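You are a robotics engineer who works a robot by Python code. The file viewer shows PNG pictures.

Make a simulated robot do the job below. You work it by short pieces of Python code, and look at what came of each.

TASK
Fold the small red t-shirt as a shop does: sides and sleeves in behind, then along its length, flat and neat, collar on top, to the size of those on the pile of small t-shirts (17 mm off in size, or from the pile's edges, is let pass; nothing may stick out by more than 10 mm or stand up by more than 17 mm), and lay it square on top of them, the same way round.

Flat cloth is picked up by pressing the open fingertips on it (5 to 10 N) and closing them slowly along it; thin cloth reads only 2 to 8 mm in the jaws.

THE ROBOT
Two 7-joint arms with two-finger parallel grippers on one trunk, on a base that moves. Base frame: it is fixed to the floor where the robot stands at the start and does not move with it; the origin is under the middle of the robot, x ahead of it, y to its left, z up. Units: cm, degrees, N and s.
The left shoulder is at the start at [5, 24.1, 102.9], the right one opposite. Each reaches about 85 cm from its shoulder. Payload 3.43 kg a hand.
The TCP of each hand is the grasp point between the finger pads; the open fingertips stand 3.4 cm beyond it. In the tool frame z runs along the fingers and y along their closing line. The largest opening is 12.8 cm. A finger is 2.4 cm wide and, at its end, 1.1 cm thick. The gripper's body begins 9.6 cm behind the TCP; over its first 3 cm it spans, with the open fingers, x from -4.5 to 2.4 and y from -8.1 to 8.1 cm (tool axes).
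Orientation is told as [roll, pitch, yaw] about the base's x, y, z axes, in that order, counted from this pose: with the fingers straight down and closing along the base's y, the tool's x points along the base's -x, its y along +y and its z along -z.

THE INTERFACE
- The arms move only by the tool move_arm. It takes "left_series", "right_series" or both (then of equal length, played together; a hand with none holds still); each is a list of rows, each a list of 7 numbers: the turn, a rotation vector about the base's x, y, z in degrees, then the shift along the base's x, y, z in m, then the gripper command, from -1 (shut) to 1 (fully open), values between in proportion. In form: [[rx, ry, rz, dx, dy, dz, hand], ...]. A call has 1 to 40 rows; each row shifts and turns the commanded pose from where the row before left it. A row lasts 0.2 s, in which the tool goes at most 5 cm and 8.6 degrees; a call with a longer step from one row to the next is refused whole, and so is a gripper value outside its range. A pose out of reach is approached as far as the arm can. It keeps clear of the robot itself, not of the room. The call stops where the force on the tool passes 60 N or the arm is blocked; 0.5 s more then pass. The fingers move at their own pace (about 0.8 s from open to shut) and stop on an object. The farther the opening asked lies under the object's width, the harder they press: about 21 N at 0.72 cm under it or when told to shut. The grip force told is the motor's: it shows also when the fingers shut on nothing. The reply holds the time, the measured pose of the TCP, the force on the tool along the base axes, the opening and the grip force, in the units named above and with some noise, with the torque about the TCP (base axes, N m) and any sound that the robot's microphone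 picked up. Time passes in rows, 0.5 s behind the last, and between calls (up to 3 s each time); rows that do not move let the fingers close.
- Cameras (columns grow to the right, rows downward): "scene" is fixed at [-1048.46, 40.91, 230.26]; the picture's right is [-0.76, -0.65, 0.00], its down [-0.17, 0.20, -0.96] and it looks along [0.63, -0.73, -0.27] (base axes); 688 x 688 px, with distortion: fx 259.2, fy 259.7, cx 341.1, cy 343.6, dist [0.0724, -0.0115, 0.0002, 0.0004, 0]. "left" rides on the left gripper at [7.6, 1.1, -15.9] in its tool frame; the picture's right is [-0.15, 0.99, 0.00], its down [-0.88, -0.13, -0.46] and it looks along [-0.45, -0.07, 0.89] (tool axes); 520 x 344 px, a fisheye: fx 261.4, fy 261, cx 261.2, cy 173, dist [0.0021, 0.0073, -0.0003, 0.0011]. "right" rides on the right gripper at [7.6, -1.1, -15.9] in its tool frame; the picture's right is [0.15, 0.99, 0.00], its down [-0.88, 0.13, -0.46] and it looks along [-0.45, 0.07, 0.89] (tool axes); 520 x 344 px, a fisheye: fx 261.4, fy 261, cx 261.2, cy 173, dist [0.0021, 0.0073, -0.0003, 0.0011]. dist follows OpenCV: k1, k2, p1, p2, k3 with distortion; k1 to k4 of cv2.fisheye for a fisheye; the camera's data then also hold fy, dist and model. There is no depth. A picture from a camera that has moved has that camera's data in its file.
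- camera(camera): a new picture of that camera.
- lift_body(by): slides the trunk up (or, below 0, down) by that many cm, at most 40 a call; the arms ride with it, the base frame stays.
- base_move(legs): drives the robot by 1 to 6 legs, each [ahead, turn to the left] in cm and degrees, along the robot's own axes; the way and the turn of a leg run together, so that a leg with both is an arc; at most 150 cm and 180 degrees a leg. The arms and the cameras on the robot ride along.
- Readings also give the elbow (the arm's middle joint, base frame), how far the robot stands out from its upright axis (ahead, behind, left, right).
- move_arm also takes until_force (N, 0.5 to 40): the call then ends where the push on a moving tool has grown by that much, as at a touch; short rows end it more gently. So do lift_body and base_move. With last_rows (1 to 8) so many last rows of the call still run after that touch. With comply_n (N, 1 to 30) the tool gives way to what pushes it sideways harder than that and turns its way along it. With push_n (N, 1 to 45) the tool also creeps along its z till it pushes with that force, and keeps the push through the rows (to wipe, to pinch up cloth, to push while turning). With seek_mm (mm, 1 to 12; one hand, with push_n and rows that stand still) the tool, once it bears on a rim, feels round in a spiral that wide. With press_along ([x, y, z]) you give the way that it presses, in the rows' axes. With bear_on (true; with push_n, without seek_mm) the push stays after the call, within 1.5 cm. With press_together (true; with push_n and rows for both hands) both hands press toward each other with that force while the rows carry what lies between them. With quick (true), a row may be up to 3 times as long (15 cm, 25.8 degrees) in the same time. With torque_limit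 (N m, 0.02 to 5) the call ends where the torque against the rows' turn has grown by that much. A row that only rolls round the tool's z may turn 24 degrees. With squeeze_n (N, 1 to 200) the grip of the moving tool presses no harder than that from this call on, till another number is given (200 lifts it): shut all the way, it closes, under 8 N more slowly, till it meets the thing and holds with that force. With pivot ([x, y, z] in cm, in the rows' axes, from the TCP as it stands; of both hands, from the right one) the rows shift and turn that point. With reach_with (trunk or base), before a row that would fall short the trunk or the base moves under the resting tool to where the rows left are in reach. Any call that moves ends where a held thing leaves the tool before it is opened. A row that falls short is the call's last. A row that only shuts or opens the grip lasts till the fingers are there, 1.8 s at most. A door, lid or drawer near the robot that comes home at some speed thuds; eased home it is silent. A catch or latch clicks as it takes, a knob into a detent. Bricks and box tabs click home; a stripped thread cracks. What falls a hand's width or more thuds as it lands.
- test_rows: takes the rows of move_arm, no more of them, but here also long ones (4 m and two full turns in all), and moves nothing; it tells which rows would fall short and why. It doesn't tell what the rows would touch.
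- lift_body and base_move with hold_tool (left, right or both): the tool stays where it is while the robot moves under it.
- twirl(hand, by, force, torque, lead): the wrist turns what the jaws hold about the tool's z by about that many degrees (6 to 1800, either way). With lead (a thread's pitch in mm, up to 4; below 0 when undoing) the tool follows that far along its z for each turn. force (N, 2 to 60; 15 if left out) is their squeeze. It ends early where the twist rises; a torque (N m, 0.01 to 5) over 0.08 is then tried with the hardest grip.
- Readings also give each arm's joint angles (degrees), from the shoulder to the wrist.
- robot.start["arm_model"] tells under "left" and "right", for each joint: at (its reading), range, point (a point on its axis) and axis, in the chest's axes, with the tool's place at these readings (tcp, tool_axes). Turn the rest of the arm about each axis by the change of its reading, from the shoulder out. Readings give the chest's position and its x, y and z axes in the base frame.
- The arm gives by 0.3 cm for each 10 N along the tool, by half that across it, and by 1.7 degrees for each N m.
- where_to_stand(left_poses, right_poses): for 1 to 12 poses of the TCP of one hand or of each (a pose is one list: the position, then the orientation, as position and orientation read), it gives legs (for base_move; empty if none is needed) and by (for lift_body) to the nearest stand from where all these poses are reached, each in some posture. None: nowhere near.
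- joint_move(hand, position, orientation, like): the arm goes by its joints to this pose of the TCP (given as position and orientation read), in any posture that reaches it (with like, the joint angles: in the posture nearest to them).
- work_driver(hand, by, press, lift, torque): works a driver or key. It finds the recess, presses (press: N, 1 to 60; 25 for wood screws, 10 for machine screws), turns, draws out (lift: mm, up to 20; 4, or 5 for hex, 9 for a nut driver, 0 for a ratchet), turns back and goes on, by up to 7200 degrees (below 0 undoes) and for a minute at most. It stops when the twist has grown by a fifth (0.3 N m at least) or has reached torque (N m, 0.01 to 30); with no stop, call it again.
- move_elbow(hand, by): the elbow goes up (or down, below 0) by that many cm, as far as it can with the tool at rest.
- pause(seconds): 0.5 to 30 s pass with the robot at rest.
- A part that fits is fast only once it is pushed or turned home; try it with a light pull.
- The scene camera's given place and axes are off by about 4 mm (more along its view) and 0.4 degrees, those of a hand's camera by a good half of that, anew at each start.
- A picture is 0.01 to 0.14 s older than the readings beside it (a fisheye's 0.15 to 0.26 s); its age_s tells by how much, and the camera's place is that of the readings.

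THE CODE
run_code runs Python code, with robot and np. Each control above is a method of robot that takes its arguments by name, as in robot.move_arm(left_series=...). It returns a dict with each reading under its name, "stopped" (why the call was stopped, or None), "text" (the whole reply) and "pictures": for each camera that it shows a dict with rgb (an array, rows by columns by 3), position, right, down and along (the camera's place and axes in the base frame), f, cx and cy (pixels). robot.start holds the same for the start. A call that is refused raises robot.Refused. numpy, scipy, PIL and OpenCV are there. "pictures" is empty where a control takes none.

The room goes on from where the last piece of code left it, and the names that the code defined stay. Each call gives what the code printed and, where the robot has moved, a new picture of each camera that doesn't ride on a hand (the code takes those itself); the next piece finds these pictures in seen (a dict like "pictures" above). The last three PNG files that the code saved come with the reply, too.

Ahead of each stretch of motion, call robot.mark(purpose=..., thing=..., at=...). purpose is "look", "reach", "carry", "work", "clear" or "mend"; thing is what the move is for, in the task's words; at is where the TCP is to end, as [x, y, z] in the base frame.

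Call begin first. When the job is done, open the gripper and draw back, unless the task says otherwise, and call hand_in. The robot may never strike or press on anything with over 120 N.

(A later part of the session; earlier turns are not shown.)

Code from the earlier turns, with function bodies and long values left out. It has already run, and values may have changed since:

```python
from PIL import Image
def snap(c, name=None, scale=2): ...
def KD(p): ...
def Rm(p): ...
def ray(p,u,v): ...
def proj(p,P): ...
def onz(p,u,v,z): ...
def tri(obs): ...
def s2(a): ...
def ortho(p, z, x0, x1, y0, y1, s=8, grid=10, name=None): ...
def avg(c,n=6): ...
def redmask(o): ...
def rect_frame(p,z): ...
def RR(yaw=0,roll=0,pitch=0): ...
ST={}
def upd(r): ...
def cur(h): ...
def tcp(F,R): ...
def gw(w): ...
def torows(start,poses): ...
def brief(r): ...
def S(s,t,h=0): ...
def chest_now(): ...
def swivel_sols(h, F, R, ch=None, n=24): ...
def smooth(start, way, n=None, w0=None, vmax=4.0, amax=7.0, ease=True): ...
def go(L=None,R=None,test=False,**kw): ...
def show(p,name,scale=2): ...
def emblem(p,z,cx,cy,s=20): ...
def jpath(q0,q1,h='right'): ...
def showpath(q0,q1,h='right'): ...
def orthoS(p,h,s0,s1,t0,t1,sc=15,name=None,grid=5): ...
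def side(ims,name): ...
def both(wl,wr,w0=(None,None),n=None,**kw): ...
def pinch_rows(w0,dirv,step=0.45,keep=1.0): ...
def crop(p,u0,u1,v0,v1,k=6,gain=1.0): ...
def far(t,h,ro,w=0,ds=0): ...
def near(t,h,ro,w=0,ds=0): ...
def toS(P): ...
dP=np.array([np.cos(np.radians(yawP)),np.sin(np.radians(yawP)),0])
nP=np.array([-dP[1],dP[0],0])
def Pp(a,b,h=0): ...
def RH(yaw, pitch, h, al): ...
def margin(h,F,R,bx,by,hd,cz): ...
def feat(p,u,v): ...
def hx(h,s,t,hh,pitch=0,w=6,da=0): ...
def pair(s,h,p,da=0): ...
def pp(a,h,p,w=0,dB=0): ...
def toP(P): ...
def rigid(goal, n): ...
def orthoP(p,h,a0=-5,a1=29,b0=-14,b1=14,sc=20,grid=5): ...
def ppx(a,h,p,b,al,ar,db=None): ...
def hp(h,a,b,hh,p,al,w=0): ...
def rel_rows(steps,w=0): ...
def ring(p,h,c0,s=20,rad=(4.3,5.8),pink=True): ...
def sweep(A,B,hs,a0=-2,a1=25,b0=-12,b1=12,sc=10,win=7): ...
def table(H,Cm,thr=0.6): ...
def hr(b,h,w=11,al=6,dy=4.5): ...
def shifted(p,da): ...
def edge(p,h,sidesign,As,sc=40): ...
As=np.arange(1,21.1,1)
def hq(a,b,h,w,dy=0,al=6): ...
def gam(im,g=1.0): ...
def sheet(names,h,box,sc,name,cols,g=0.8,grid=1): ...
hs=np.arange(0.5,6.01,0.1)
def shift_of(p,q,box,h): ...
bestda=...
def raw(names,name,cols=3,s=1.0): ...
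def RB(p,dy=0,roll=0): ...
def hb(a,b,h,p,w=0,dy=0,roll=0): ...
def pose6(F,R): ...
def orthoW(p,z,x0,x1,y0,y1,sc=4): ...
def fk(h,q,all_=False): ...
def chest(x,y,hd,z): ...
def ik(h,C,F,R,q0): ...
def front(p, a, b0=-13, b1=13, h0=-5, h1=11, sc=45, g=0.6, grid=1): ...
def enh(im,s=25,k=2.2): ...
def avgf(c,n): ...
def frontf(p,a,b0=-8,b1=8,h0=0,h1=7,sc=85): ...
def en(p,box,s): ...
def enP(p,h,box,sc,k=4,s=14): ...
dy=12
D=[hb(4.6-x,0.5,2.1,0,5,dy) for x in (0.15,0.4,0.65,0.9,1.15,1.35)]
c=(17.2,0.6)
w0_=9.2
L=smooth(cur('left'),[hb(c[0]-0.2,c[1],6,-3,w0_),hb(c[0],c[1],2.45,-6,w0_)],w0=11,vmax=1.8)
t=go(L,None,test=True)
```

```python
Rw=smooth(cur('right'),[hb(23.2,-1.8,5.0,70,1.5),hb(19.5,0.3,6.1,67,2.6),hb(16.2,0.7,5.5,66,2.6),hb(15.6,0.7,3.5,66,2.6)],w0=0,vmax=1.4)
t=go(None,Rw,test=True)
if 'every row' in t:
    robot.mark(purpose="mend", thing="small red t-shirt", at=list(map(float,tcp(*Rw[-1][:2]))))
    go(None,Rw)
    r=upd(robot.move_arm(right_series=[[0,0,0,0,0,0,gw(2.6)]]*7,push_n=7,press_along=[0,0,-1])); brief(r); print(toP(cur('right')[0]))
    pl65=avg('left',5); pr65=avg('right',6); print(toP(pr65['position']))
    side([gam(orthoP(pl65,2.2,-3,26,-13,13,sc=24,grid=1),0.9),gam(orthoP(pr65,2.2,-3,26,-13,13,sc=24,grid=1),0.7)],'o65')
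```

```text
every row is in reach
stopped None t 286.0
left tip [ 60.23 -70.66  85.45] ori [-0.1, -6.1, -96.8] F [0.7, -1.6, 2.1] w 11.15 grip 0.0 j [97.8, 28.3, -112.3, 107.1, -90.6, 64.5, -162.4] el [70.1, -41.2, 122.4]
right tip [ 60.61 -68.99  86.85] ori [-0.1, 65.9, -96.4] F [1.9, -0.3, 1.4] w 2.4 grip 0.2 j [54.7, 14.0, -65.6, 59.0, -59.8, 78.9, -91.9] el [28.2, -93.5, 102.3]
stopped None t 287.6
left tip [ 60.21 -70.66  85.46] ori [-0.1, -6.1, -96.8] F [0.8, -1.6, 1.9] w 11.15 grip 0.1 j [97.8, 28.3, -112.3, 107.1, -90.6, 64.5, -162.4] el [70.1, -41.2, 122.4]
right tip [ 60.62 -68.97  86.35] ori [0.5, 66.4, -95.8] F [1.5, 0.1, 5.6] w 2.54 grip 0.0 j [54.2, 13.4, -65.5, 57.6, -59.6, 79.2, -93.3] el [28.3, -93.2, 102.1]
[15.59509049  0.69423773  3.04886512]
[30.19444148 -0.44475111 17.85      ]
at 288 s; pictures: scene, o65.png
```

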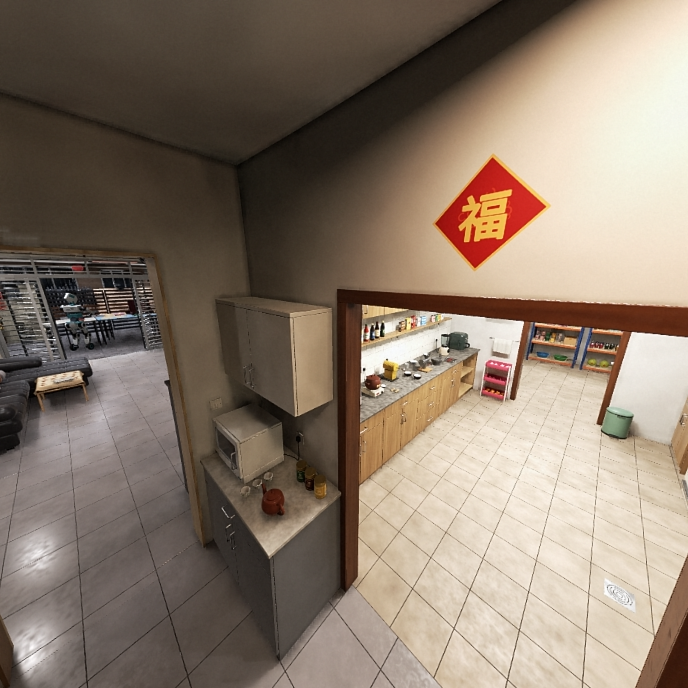

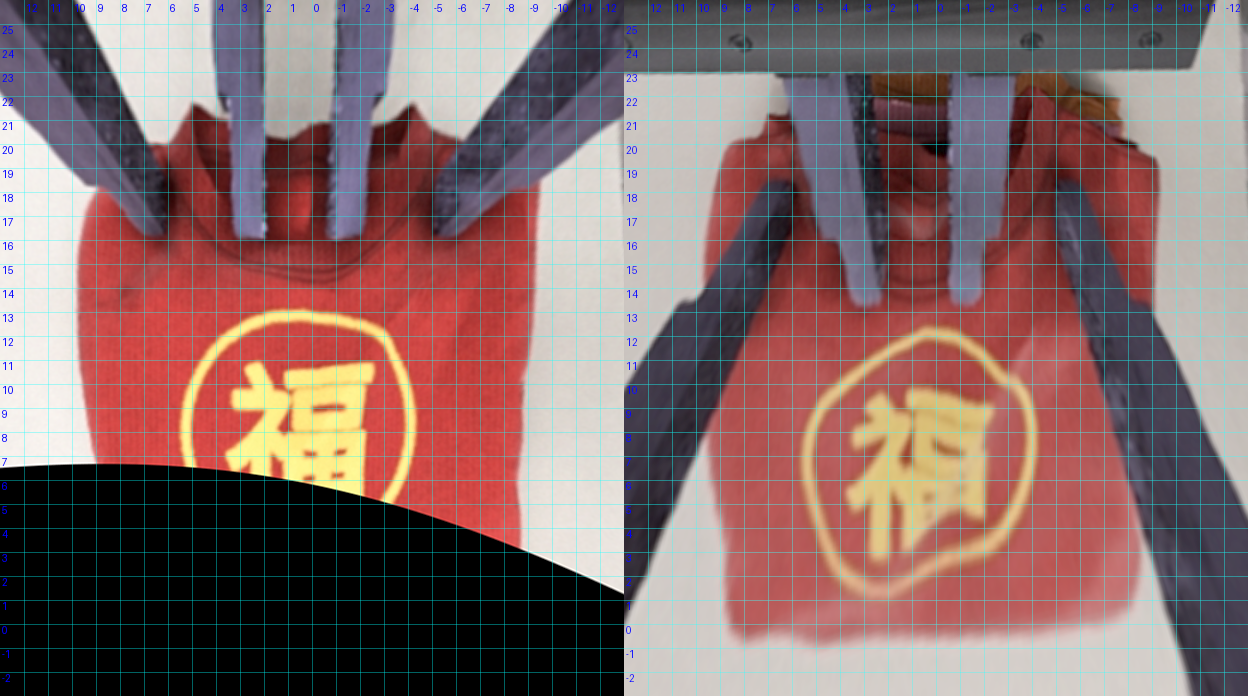

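```python
Rw=[hb(15.6,0.7,h,66,2.6) for h in (3.3,3.8,4.6)]
Rw+=smooth(Rw[-1][:2],[hb(18,0.5,6.6,63,3),hb(26,0,8,55,6)],n=10,w0=2.6)
L=[hb(17.3,0.5,2.15,-6,11.2)]*4+[hb(17.3,0.5,h,-6,11.2) for h in (2.45,2.9,3.7)]
L+=smooth(L[-1][:2],[hb(17,0.5,8,0,12),hb(14.5,0.3,14,9,12.8,3)],n=6,w0=11.2)
t=go(L,Rw,test=True)
if 'every row' in t:
    robot.mark(purpose="clear", thing="small red t-shirt", at=list(map(float,tcp(*L[-1][:2]))))
    go(L,Rw)
    pl66=avg('left',10); pr66=avg('right',10); print(toP(pl66['position']),toP(pr66['position']))
    side([gam(orthoP(pl66,2.2,-3,26,-13,13,sc=24,grid=1),0.9),gam(orthoP(pr66,2.2,-3,26,-13,13,sc=24,grid=1),0.7)],'o66')
    front(pr66,19.5,b0=-11,b1=11,h1=14,h0=-2,sc=45,g=0.5,grid=1).save('f66.png')
    table(*sweep(pl66,pr66,np.arange(0.5,6.01,0.1),win=7),thr=0.55)
```

```text
every row is in reach
stopped None t 291.2
left tip [ 60.32 -67.82  97.32] ori [0.3, 8.8, -93.8] F [0.9, -1.7, -1.4] w 12.74 grip 0.0 j [110.3, 22.5, -106.0, 100.0, -70.6, 87.8, -164.2] el [68.1, -43.39, 129.0]
right tip [ 58.76 -79.26  91.06] ori [0.0, 54.8, -96.9] F [1.3, 0.7, 0.1] w 6.08 grip 0.1 j [64.0, 23.4, -65.4, 62.9, -62.4, 86.5, -86.9] el [26.2, -98.2, 107.3]
[ 9.86189297  1.07329729 34.31      ] [37.34704496 -1.20997236 25.2       ]
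         9    8    7    6    5    4    3    2    1    0   -1   -2   -3   -4   -5   -6   -7   -8   -9  -10
  22     .    .    .    .    .    .    .    .    .    .    .    .    .    .    .    .    .    .    .    .
  20   0.9  0.9  0.9    .  2.8  2.9    .    .    .    .    .  2.0  2.1    .    .    .    .    .    .    .
  18   0.8  0.9    .    .  3.0  3.1    .  3.1  3.3  3.5    .    .    .  2.4  2.3    .    .  2.1  2.0  1.9
  16     .    .    .    .    .    .  3.6  3.6  3.6  3.8  3.5  3.4  3.3  3.1    .    .  3.6  2.2  1.7  1.3
  14   2.0  2.3    .    .    .  3.5  3.5    .    .    .    .    .    .    .    .  3.7  3.3  2.5  1.8  1.7
  12   2.3  2.7  3.3  3.3  3.4  3.4  3.4  3.3  3.2  3.0  2.9  3.1  3.1  3.1    .    .  2.9  2.4  2.2  2.1
  10   2.7  2.8  3.1  3.1  3.2  3.3  3.2  3.0  2.7  2.8  3.0  3.1  3.0  2.8  2.7    .    .  0.6  0.6  0.8
   8   2.9  2.9  3.0  3.0  3.0  3.1  3.0  3.0  2.9  3.1  3.2  2.8  2.6  2.5  2.5  2.3    .  0.5  0.5  0.5
   6   3.1  3.1  3.1  3.0  3.0  3.1  3.1  3.2  3.1  2.5  2.5  2.5  2.5  2.5  2.5  4.3  4.2  1.5  1.5  1.4
   4   3.0  2.9  2.8  3.2  3.3  3.3  3.3  3.2  4.8  2.6  2.6  2.6  2.7  2.7  2.6  2.7  2.7  2.7  2.8  2.7
   2   2.8  2.7  2.6    .    .    .    .    .    .  2.7  2.6  2.6    .    .    .    .  2.0  1.7  1.7  1.7
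   0     .    .    .    .    .    .    .    .    .    .  2.2  2.1  2.1  2.1  2.0  2.0  1.9  1.8  1.8  1.7
at 291 s; pictures: scene, o66.png, f66.png
```

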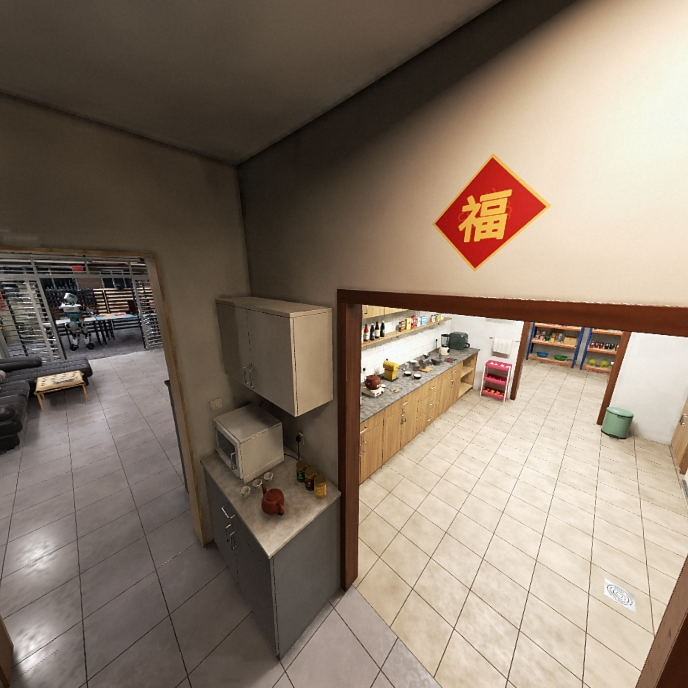

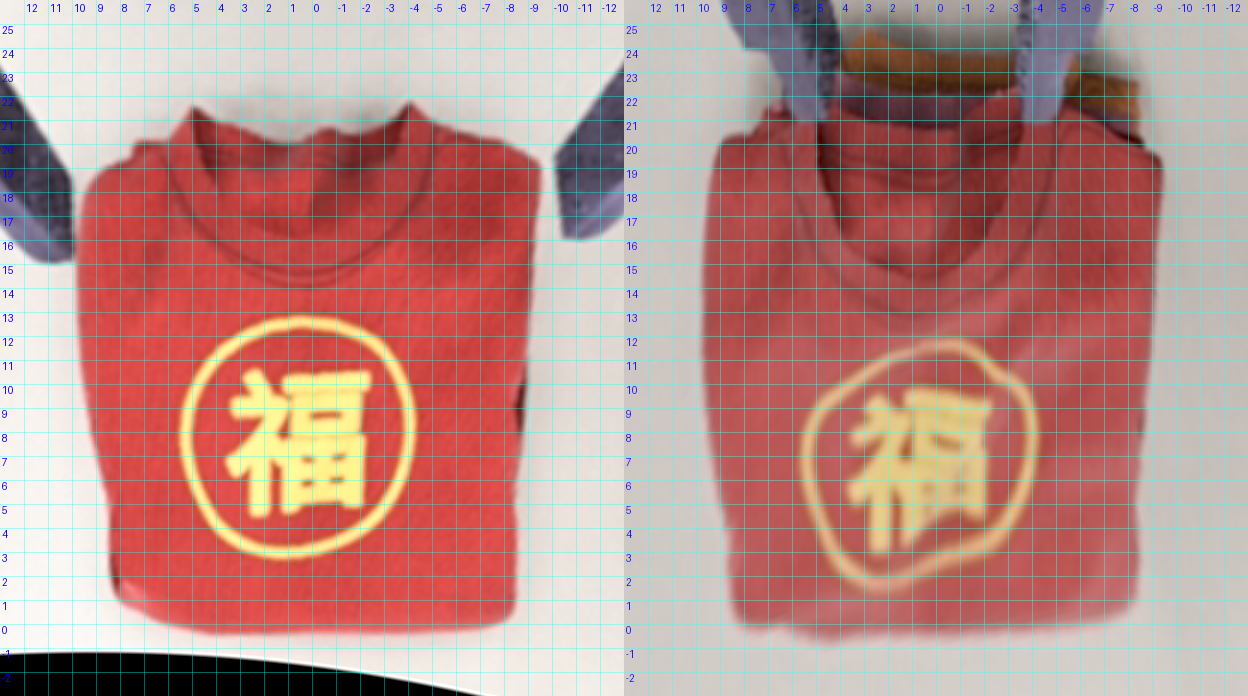

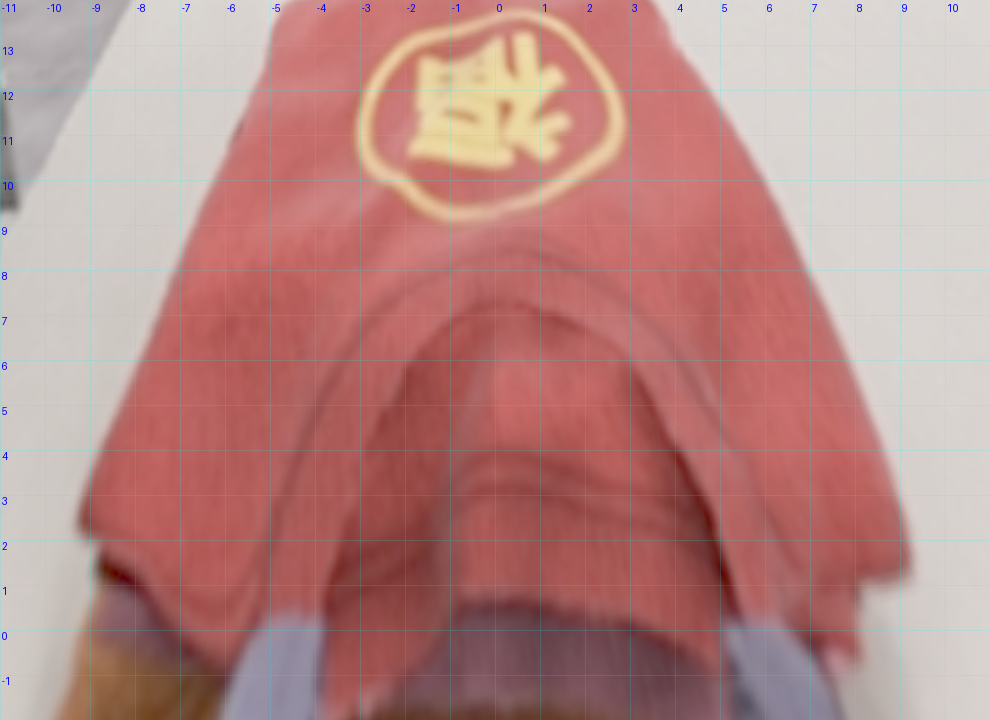

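```python
aL,aR=15.2,17.3
appL,appR=both([hb(15,8,10.5,3,7,48),hp('left',aL,12.2,5.5,0,11,3),hp('left',aL,12.5,2.3,0,9,3),hp('left',aL,12.1,0.15,0,9,3)],
               [hb(23,-7,9.5,28,4,-42),hp('right',aR+0.5,-12,5.5,4,11,2.8),hp('right',aR,-12.3,2.6,0,9,2.8),hp('right',aR,-11.9,1.2,0,9,2.8)],w0=(12.8,6),vmax=2.8,amax=7.5)
sl=[(11.4,0.05),(10.85,0.05),(10.5,0.2),(10.3,0.6),(10.1,1.05),(9.75,1.4),(9.35,1.55),(9.0,1.55)]
sr=[(-11.3,1.1),(-10.85,1.1),(-10.5,1.1),(-10.2,1.15),(-9.9,1.2),(-9.65,1.25),(-9.45,1.25),(-9.3,1.25)]
L=appL+[hp('left',aL,b,h,0,9,3) for b,h in sl]; Rw=appR+[hp('right',aR,b,h,0,9,2.8) for b,h in sr]
print(len(L))
t=go(L,Rw,test=True)
if 'every row' in t:
    robot.mark(purpose="mend", thing="small red t-shirt", at=list(map(float,tcp(*L[-1][:2]))))
    go(L,Rw); print(toP(cur('left')[0]),toP(cur('right')[0]))
    pl67=avg('left',4); pr67=avg('right',4); print(toP(pl67['position']),toP(pr67['position']))
    side([orthoP(pl67,2.2),orthoP(pr67,2.2)],'o67')
```

```text
30
every row is in reach
stopped None t 297.6
left tip [ 68.97 -69.52  84.83] ori [-0.2, 9.3, -6.1] F [-0.1, 0.0, -1.1] w 3.0 grip 0.0 j [97.3, 26.8, -116.3, 81.0, -69.5, 70.1, -102.3] el [70.0, -42.0, 122.1]
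right tip [ 50.44 -69.48  84.56] ori [0.0, 8.7, 173.4] F [-1.1, -0.3, 1.3] w 2.78 grip 0.1 j [71.6, 13.0, -89.3, 114.3, -116.0, 91.2, 70.3] el [31.6, -95.1, 109.7]
[15.19651155  9.05087448  1.53471101] [17.25032055 -9.36653925  1.25912078]
[14.04957489  4.60002667 21.85      ] [16.07116275 -4.75123435 21.58      ]
at 298 s; pictures: scene, o67.png
```

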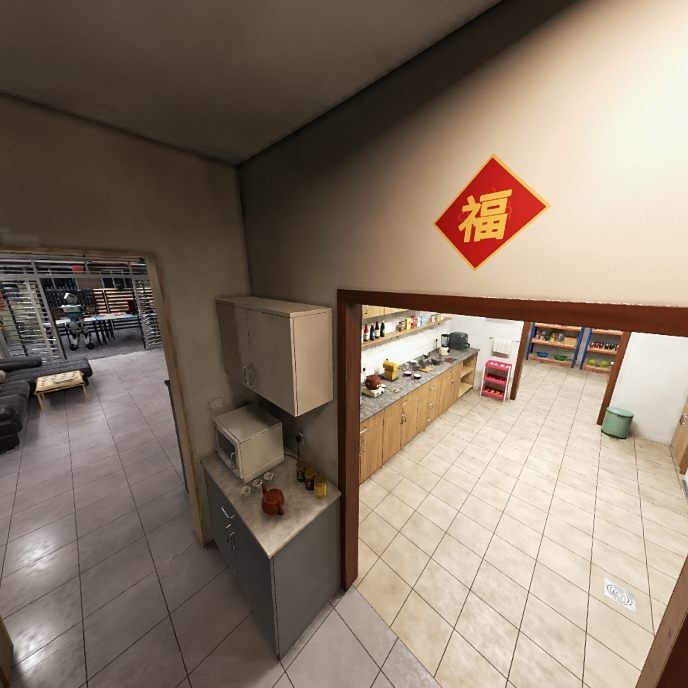

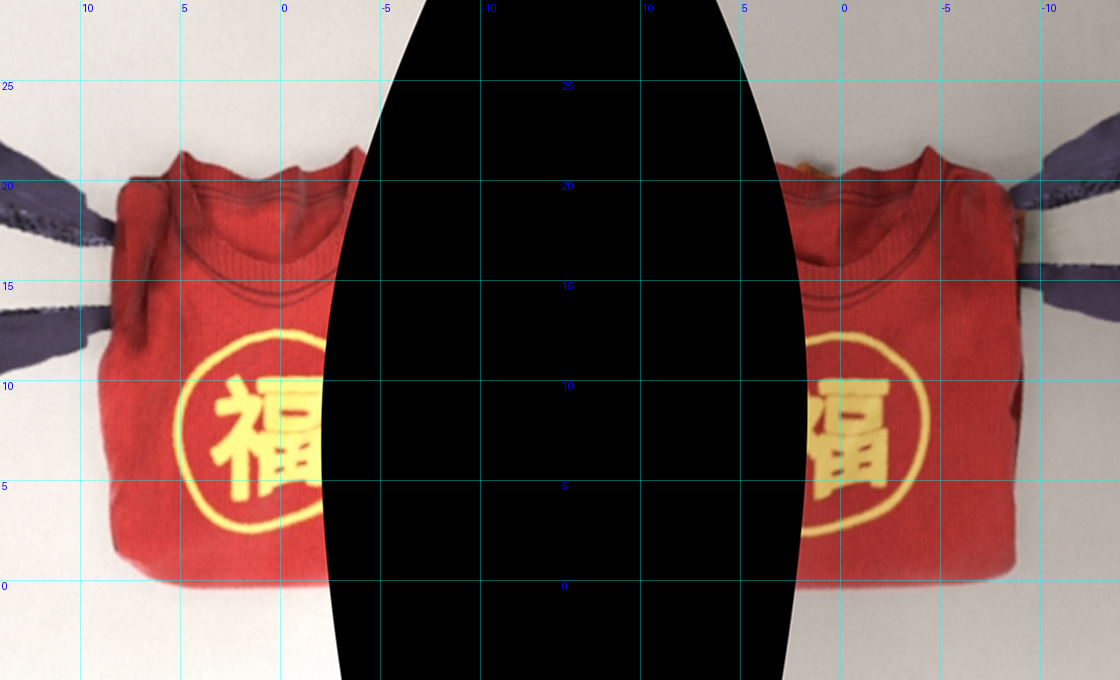

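```python
dl=[(9.05,1.35),(9.1,1.15),(9.3,1.05),(9.7,1.0),(10.25,0.9),(10.95,0.7),(11.9,0.8)]
dr=[(-9.35,1.2),(-9.4,1.12),(-9.55,1.08),(-9.85,1.05),(-10.3,1.0),(-11.0,1.0),(-11.9,1.1)]
L=[hp('left',aL,b,h,0,9,3) for b,h in dl]; Rw=[hp('right',aR,b,h,0,9,2.8) for b,h in dr]
L+=smooth(L[-1][:2],[hp('left',14.5,13.2,4,0,11,5),hp('left',12,11,13,0,14,12.8)],n=9,w0=3)
Rw+=smooth(Rw[-1][:2],[hp('right',16,-13.2,4,0,11,5),hp('right',12,-11,13,0,14,12.8)],n=9,w0=2.8)
t=go(L,Rw,test=True)
if 'every row' in t:
    robot.mark(purpose="clear", thing="small red t-shirt", at=list(map(float,tcp(*L[-1][:2]))))
    go(L,Rw)
    pl68=avg('left',12); pr68=avg('right',12); print(toP(pl68['position']),toP(pr68['position']))
    side([orthoP(pl68,2.2),orthoP(pr68,2.2)],'o68')
    print('a',' '.join(f'{x:5.0f}' for x in As))
    print('L',' '.join(f'{x:5.1f}' for x in edge(pl68,2,1,As)))
    print('R',' '.join(f'{x:5.1f}' for x in edge(pr68,2,-1,As)))
    s_,da=bestda(pl68,pr68); print(s_,da)
    table(*sweep(pl68,shifted(pr68,da),hs,win=6),thr=0.65)
```

```text
every row is in reach
stopped None t 301.1
left tip [ 71.25 -66.62  96.26] ori [0.0, 13.9, -6.6] F [2.5, 1.0, -3.8] w 12.8 grip 0.2 j [106.7, 32.3, -111.5, 78.2, -60.3, 85.7, -109.6] el [69.9, -38.6, 126.5]
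right tip [ 49.49 -64.01  96.3 ] ori [-0.1, 13.8, 173.7] F [-2.5, -1.0, -0.1] w 12.77 grip 0.0 j [86.4, 3.6, -81.3, 120.5, -102.7, 98.0, 84.5] el [36.1, -92.2, 117.7]
[10.93311     8.19031169 33.58      ] [10.75772285 -8.11435142 33.66      ]
a     1     2     3     4     5     6     7     8     9    10    11    12    13    14    15    16    17    18    19    20    21
L   8.3   8.5   8.7   8.7   8.6   8.6   8.7   8.9   9.1   9.3   9.4   9.3   9.3   9.3   9.4   9.4   9.3   9.2   9.1   7.6   5.4
R  -8.6  -8.6  -8.6  -8.6  -8.7  -8.8  -8.9  -9.0  -9.1  -9.2  -9.3  -9.4  -9.5  -9.5  -9.6  -9.7  -9.8  -9.4  -9.2  -7.9  -5.0
0.9406123565482075 0.2999999999999998
         9    8    7    6    5    4    3    2    1    0   -1   -2   -3   -4   -5   -6   -7   -8   -9  -10
  22     .    .  1.3  1.5  1.5  1.5  1.5  0.8  1.6  2.0  1.8  1.2  1.1  1.1  1.2  1.4  1.2    .    .    .
  20     .    .  1.0  1.7    .  2.2  1.5  1.0  1.5  1.9  1.8  1.7  1.7  1.7  1.8  1.7    .    .    .    .
  18     .    .    .    .    .    .    .  2.8  3.3  3.3    .    .    .    .    .    .    .    .    .    .
  16     .    .    .    .    .  3.3  3.3  3.3  3.3  3.3  3.3  3.3  3.2  3.1    .    .    .    .    .    .
  14     .    .    .  4.2    .  3.3  3.5  3.4  3.3  3.3  3.2  3.1  3.0    .    .    .    .    .    .    .
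  12     .    .    .    .    .  3.4  3.5  3.4  3.2  2.6  2.6  2.8  2.9  2.7    .    .    .    .    .    .
  10     .    .    .    .    .  3.1  3.0  2.7  2.6  2.6  3.0  2.9  2.6  2.4    .    .    .    .    .    .
   8     .    .  3.4  3.3  3.1  2.9  2.9  2.7  2.7  2.7  2.7  2.6  2.4  2.4  4.9  4.9    .    .    .    .
   6     .    .    .  3.4    .  2.8  3.0  3.1  3.1  2.9  2.4  2.4  2.5    .    .    .    .    .    .    .
   4     .    .    .    .    .    .  3.0  3.1  3.1  2.8  2.6  2.7  2.7    .    .    .    .    .    .    .
   2     .    .    .    .    .    .  2.7  2.7  2.9  2.8  2.7  2.7    .    .    .    .    .    .    .    .
   0     .    .    .    .    .  0.5  1.4  2.7  5.3  5.4  1.2  1.2  0.9    .    .    .    .    .    .    .
at 301 s; pictures: scene, o68.png
```

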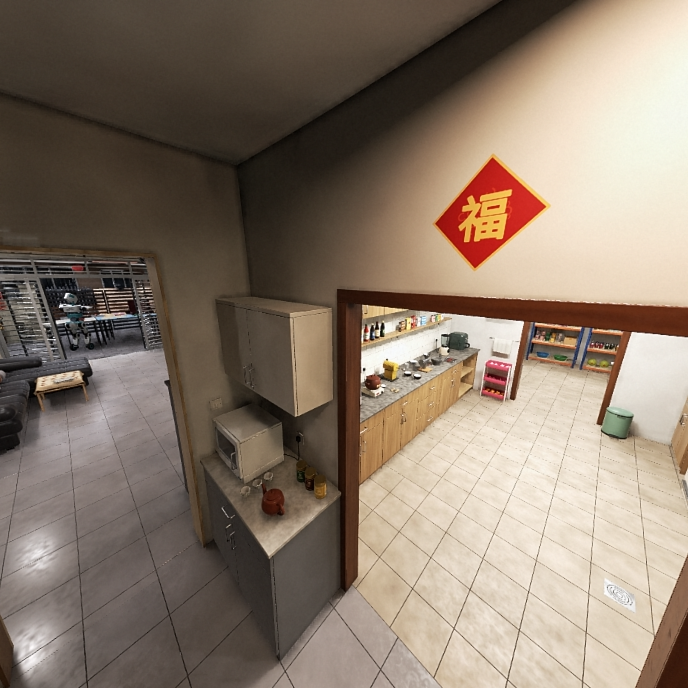

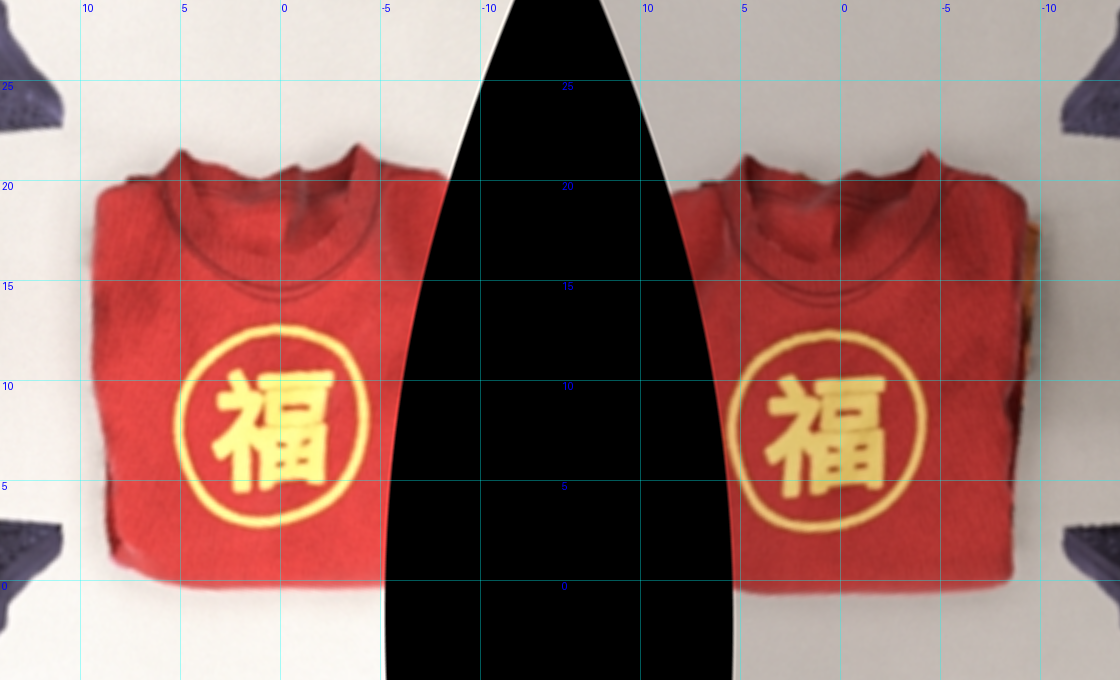

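```python
L,Rw=both([hp('left',9,3,21,0,14,12.8)],[hp('right',10,-22,20,0,24,12.8)],w0=(12.8,12.8),vmax=2.5)
t=go(L,Rw,test=True)
if 'every row' in t:
    robot.mark(purpose="clear", thing="small red t-shirt", at=list(map(float,tcp(*L[-1][:2]))))
    go(L,Rw)
    r=upd(robot.pause(seconds=4)); print(r['clock'])
    pl69=avg('left',16); pr69=avg('right',16); print(toP(pl69['position']),toP(pr69['position']))
    side([orthoP(pl69,2.2),orthoP(pr69,2.2)],'o69')
    a=Image.fromarray(pr69['rgb']).crop((130,0,390,172)).resize((1040,688),Image.LANCZOS); gam(a,0.7).save('r69.png')
    print('L',' '.join(f'{x:5.1f}' for x in edge(pl69,2,1,As)))
    print('R',' '.join(f'{x:5.1f}' for x in edge(pl69,2,-1,As)))
    table(*sweep(pl68,pl69,hs,win=9),thr=0.7)
```

```text
right hand would fall short: row 5, 6, 7, 8, 9 (row 5: the arm would meet the robot's body; short by 2.0 cm and 1.0 degrees; no clear posture reaches the last pose from here; it does with the base -10.0 cm ahead and 0.0 to the left; with reach_with the robot looks for a place from which the rows are in reach)
at 301 s; pictures: scene
```

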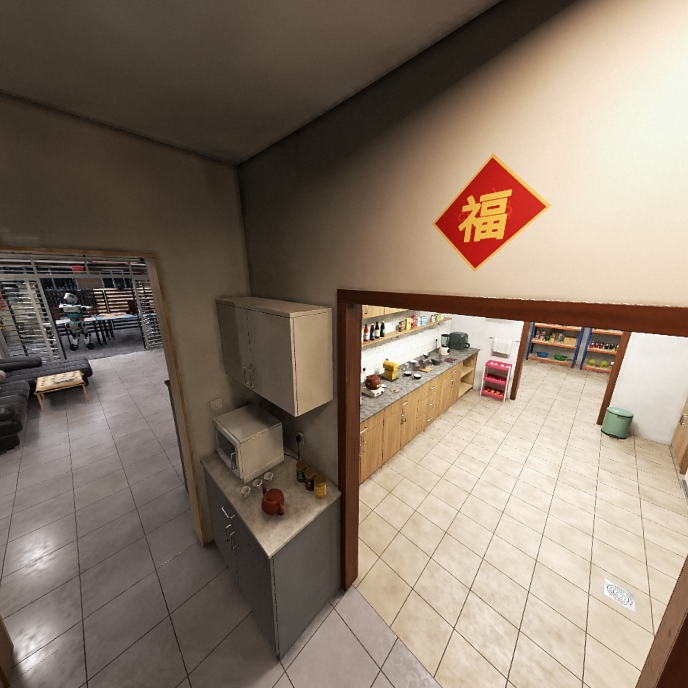

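```python
L,Rw=both([hp('left',10,17,20,0,22,12.8)],[hp('right',22,-13,21,8,16,12.8)],w0=(12.8,12.8),vmax=2.5)
t=go(L,Rw,test=True)
if 'every row' in t:
    robot.mark(purpose="clear", thing="small red t-shirt", at=list(map(float,tcp(*L[-1][:2]))))
    go(L,Rw)
    r=upd(robot.pause(seconds=4)); print(r['clock'])
    pl69=avg('left',16); pr69=avg('right',16); print(toP(pl69['position']),toP(pr69['position']))
    side([orthoP(pl69,2.2),orthoP(pr69,2.2)],'o69')
    side([Image.fromarray(pl69['rgb']).crop((160,0,360,150)).resize((780,585),Image.LANCZOS),gam(Image.fromarray(pr69['rgb']).crop((130,0,330,150)).resize((780,585),Image.LANCZOS),0.7)],'r69')
    print('L',' '.join(f'{x:5.1f}' for x in edge(pl69,2,1,As)))
    table(*sweep(pl68,pl69,hs,win=9),thr=0.7)
```

```text
every row is in reach
stopped None t 303.4
left tip [ 77.4  -65.25 103.33] ori [-0.2, 21.8, -6.6] F [-0.4, -0.7, -2.6] w 12.8 grip 0.1 j [105.9, 25.0, -108.0, 46.5, -54.8, 105.8, -127.8] el [69.1, -42.5, 126.7]
right tip [ 46.27 -73.86 104.28] ori [-8.1, 16.3, 171.0] F [-0.2, -0.4, -0.4] w 12.77 grip 0.1 j [87.5, 29.5, -63.8, 130.4, -88.5, 97.8, 71.2] el [25.4, -101.4, 119.1]
307.4
[ 8.85115919 17.01133096 40.79      ] [ 23.68452145 -11.15051316  41.68      ]
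L   8.7   8.9   9.1   9.1   9.0   8.9   8.8   8.8   8.9   9.1   9.2   9.2   9.2   9.3   9.3   9.3   9.3   9.3   9.2   7.9   5.5
         9    8    7    6    5    4    3    2    1    0   -1   -2   -3   -4   -5   -6   -7   -8   -9  -10
  22   0.6  0.7  1.4  1.6  1.6  1.7  1.9  2.1  1.8  1.6  1.3  1.0  1.0  1.1  1.3  1.1  0.5    .    .    .
  20   1.3  1.0  1.1  1.9  2.1  2.2  2.3  2.2  1.8  1.7  1.6  1.4  1.3  1.4  1.5  1.0    .    .    .    .
  18   1.7  1.7  2.4  3.1  3.1  3.1  3.4  3.2  3.0  2.8    .  2.4  2.1  2.2    .    .    .    .    .    .
  16   2.1  2.1    .  3.3  3.4  3.6  3.9  4.1  3.8    .    .  2.5  2.6  2.0    .    .    .    .    .    .
  14   2.4  2.4    .    .  3.7  3.8  3.9  4.4  4.4  4.1  3.9  3.7  3.1    .    .    .    .    .    .    .
  12   2.7  2.7  2.6  2.8  2.7  2.8  2.7  2.8  4.0  3.9  3.7  3.6  3.3    .    .    .    .    .    .    .
  10   2.8  2.8  2.9  2.9  2.9  3.0  3.0  3.0  3.0  3.5  3.4  3.1  2.8    .    .    .    .    .    .    .
   8   2.2    .  2.9  3.0  3.1  3.1  3.0  2.9  3.0  3.1  3.0  2.8  2.4    .    .    .    .    .    .    .
   6     .    .    .  3.1  3.2  3.2  3.3  3.3  3.3  3.2  2.8  2.5  2.1    .    .    .    .    .    .    .
   4     .    .    .  3.2  3.4  3.5  3.7  3.7  3.7  3.6  3.1  2.5  1.5    .    .    .    .    .    .    .
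   2     .    .    .  2.8  3.2  3.5  3.6  3.6  3.6  3.5  3.2  2.0  0.5    .    .    .    .  6.0    .    .
   0   0.7  1.1  2.4  2.6  2.8  2.8  2.9  2.8  2.7  2.7  2.7  2.1    .    .    .    .    .  6.0  4.4    .
at 307 s; pictures: scene, o69.png, r69.png
```

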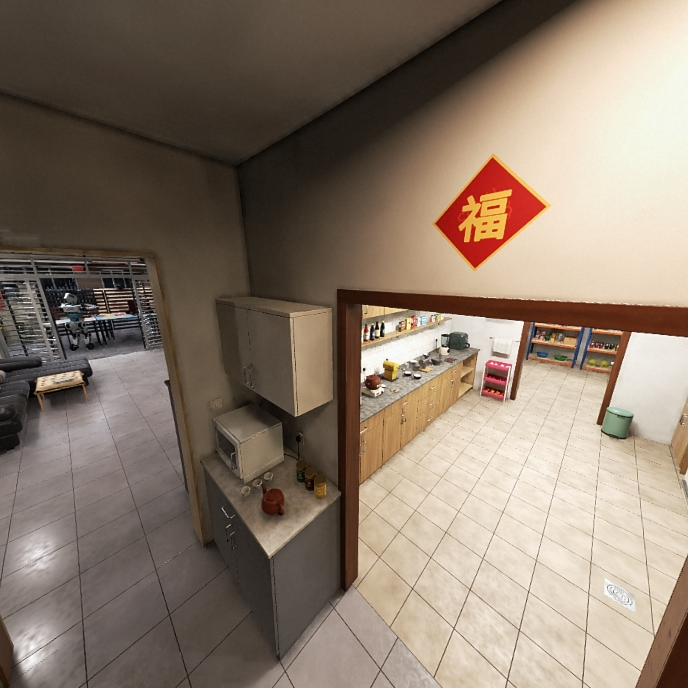

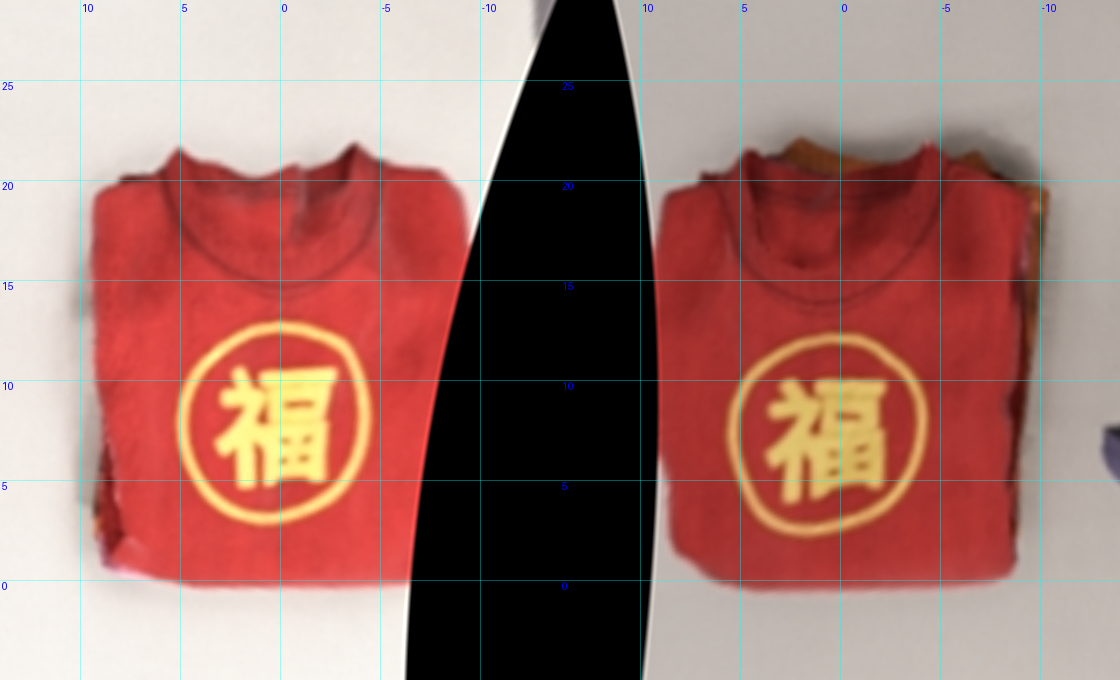

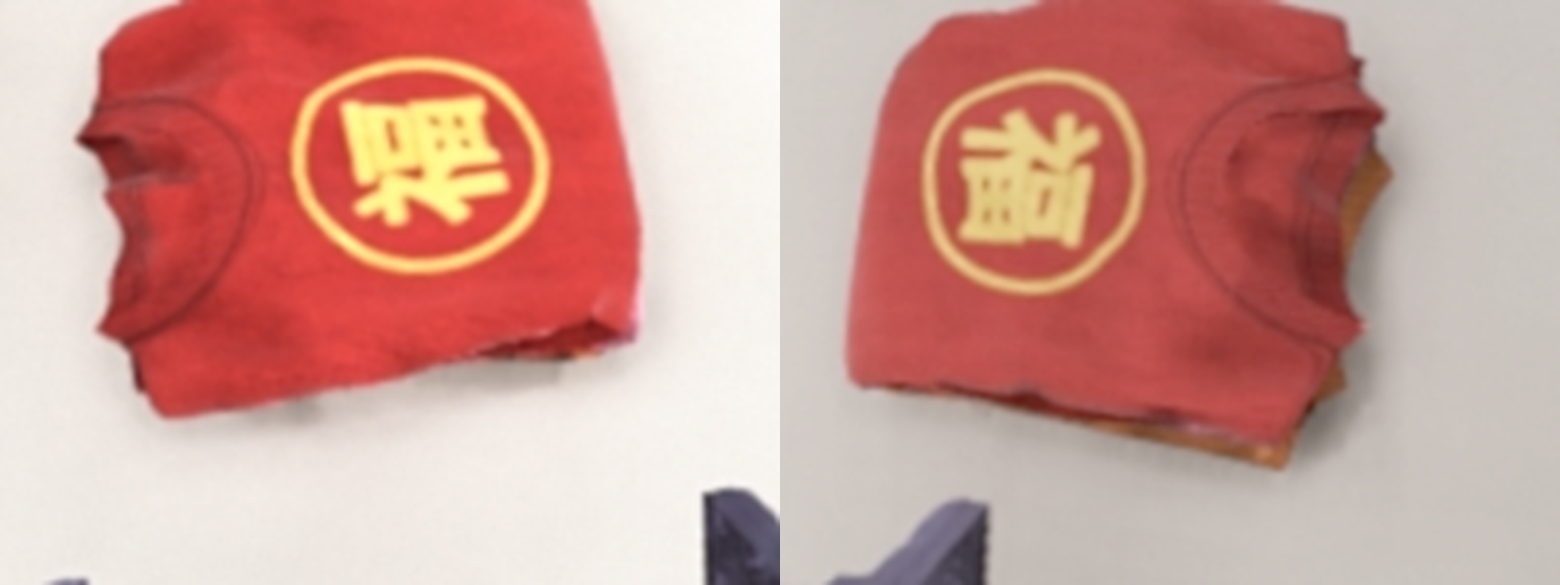

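```python
for A,B,n in ((pl69,pr69,'69/69'),(pl68,pr69,'68/69')):
    s_,da=bestda(A,B); print(n,round(s_,2),round(da,2))
    H,Cm=sweep(A,shifted(B,da),hs,win=6)
    for a in (20,18,17,16,15,14,13,12,10,8,6,4,2):
        i=int((25-a)*10); print(f'{a:4d} ',' '.join((f'{H[i,int((12-b)*10)]:4.1f}' if Cm[i,int((12-b)*10)]>0.7 else '   .') for b in range(8,-8,-1)))
print('drift L',shift_of(pl68,pl69,(14,24,0,11),2.0),'R',shift_of(pr68,pr69,(3,14,-5,4),2.8))
print(ST['left_width'], ST['right_width'])
```

```text
69/69 0.92 0.3
  20     .  1.1    .    .    .    .    .    .    .    .    .  1.7  1.7    .    .    .
  18     .    .    .    .    .    .  2.9  3.2  3.2  3.0  2.9    .    .    .    .    .
  17     .    .    .    .    .    .  3.5  3.4  3.3  3.1  2.4  3.0    .    .    .    .
  16     .    .    .    .  3.3  3.4  3.5  3.5  3.3  3.2  3.1  3.1    .    .    .    .
  15     .    .    .    .  3.4  3.5  3.5  3.5  3.4  3.2  3.0  3.1    .    .    .  3.1
  14     .    .    .    .  3.5  3.5  3.5  3.3  2.9  2.8  2.8  3.0    .  3.2    .    .
  13     .    .    .    .  3.4  3.3  3.2  3.0  2.8  2.8  2.8  3.0  3.0    .    .    .
  12     .    .  3.1  3.1  3.2  3.1  3.0  2.9  2.8  2.8  2.9  3.0  2.9    .    .    .
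  10     .    .  2.9  2.9  3.0  3.0  2.7  2.6  2.6  2.9  2.9  2.6  2.5  2.4    .  1.2
   8     .    .  2.9  2.9  2.9  2.9  2.7  2.7  2.8  2.7  2.6  2.4  2.4  2.4    .  1.0
   6     .    .  2.8  2.8  2.9  3.0  3.1  3.1  2.9  2.4  2.3  2.4  2.5  2.4    .  0.6
   4     .    .  3.0  3.0  3.1  3.2  3.1  3.0  2.7  2.3  2.4  2.6  2.6    .    .    .
   2     .    .    .    .    .  3.1  3.0  2.9  2.6  2.5  2.4  1.9    .    .    .    .
68/69 0.93 0.2
  20     .  1.3  1.6    .    .    .    .    .    .    .  1.1  1.7  1.7    .    .    .
  18     .    .  2.4    .    .    .  2.8  3.1  3.1    .  3.2  2.9  2.5  2.2    .    .
  17     .    .    .    .    .    .  3.3  3.2  3.2  3.0  3.0  3.0  2.8    .    .    .
  16     .    .    .    .  3.4  3.4  3.5  3.4    .  2.9  2.9  2.9  2.9    .    .    .
  15     .    .    .    .  3.4  3.5  3.5  3.6  3.5  3.3  3.0  3.0    .    .    .    .
  14     .    .    .    .  3.4  3.5  3.5  3.4  3.0  2.8  2.8  3.0    .    .    .    .
  13     .    .    .    .  3.4  3.3  3.2  3.0  2.8  2.7  2.8  2.9    .    .    .    .
  12     .    .    .  3.0  3.1  3.2  3.2  3.0  2.8  2.8  2.9  2.9    .    .    .    .
  10     .    .  2.9  2.9  2.9  2.9  2.7  2.5  2.6  2.8  2.9  2.6  2.5    .    .    .
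   8     .    .  2.8  2.8  2.8  2.9  2.6  2.6  2.7  2.8  2.5  2.4  2.3  4.8  4.7    .
   6     .    .  2.8  2.8  2.8  2.9  3.0  3.0  2.8  2.3  2.3  2.4    .    .    .    .
   4     .    .  2.9  3.0  3.0  3.1  3.1  3.0  2.6  2.3  2.4  2.4    .    .    .    .
   2     .    .    .    .  3.0  3.1  3.1  2.9  2.7  2.5  2.4  1.2    .    .    .    .
drift L (np.float64(0.1), np.float64(0.1), 0.95) R (np.float64(0.0), np.float64(0.0), 0.94)
12.8 12.77
at 307 s; pictures: none, as the robot has not moved
```

Request:
hand_in()

```text
Handed in.
```

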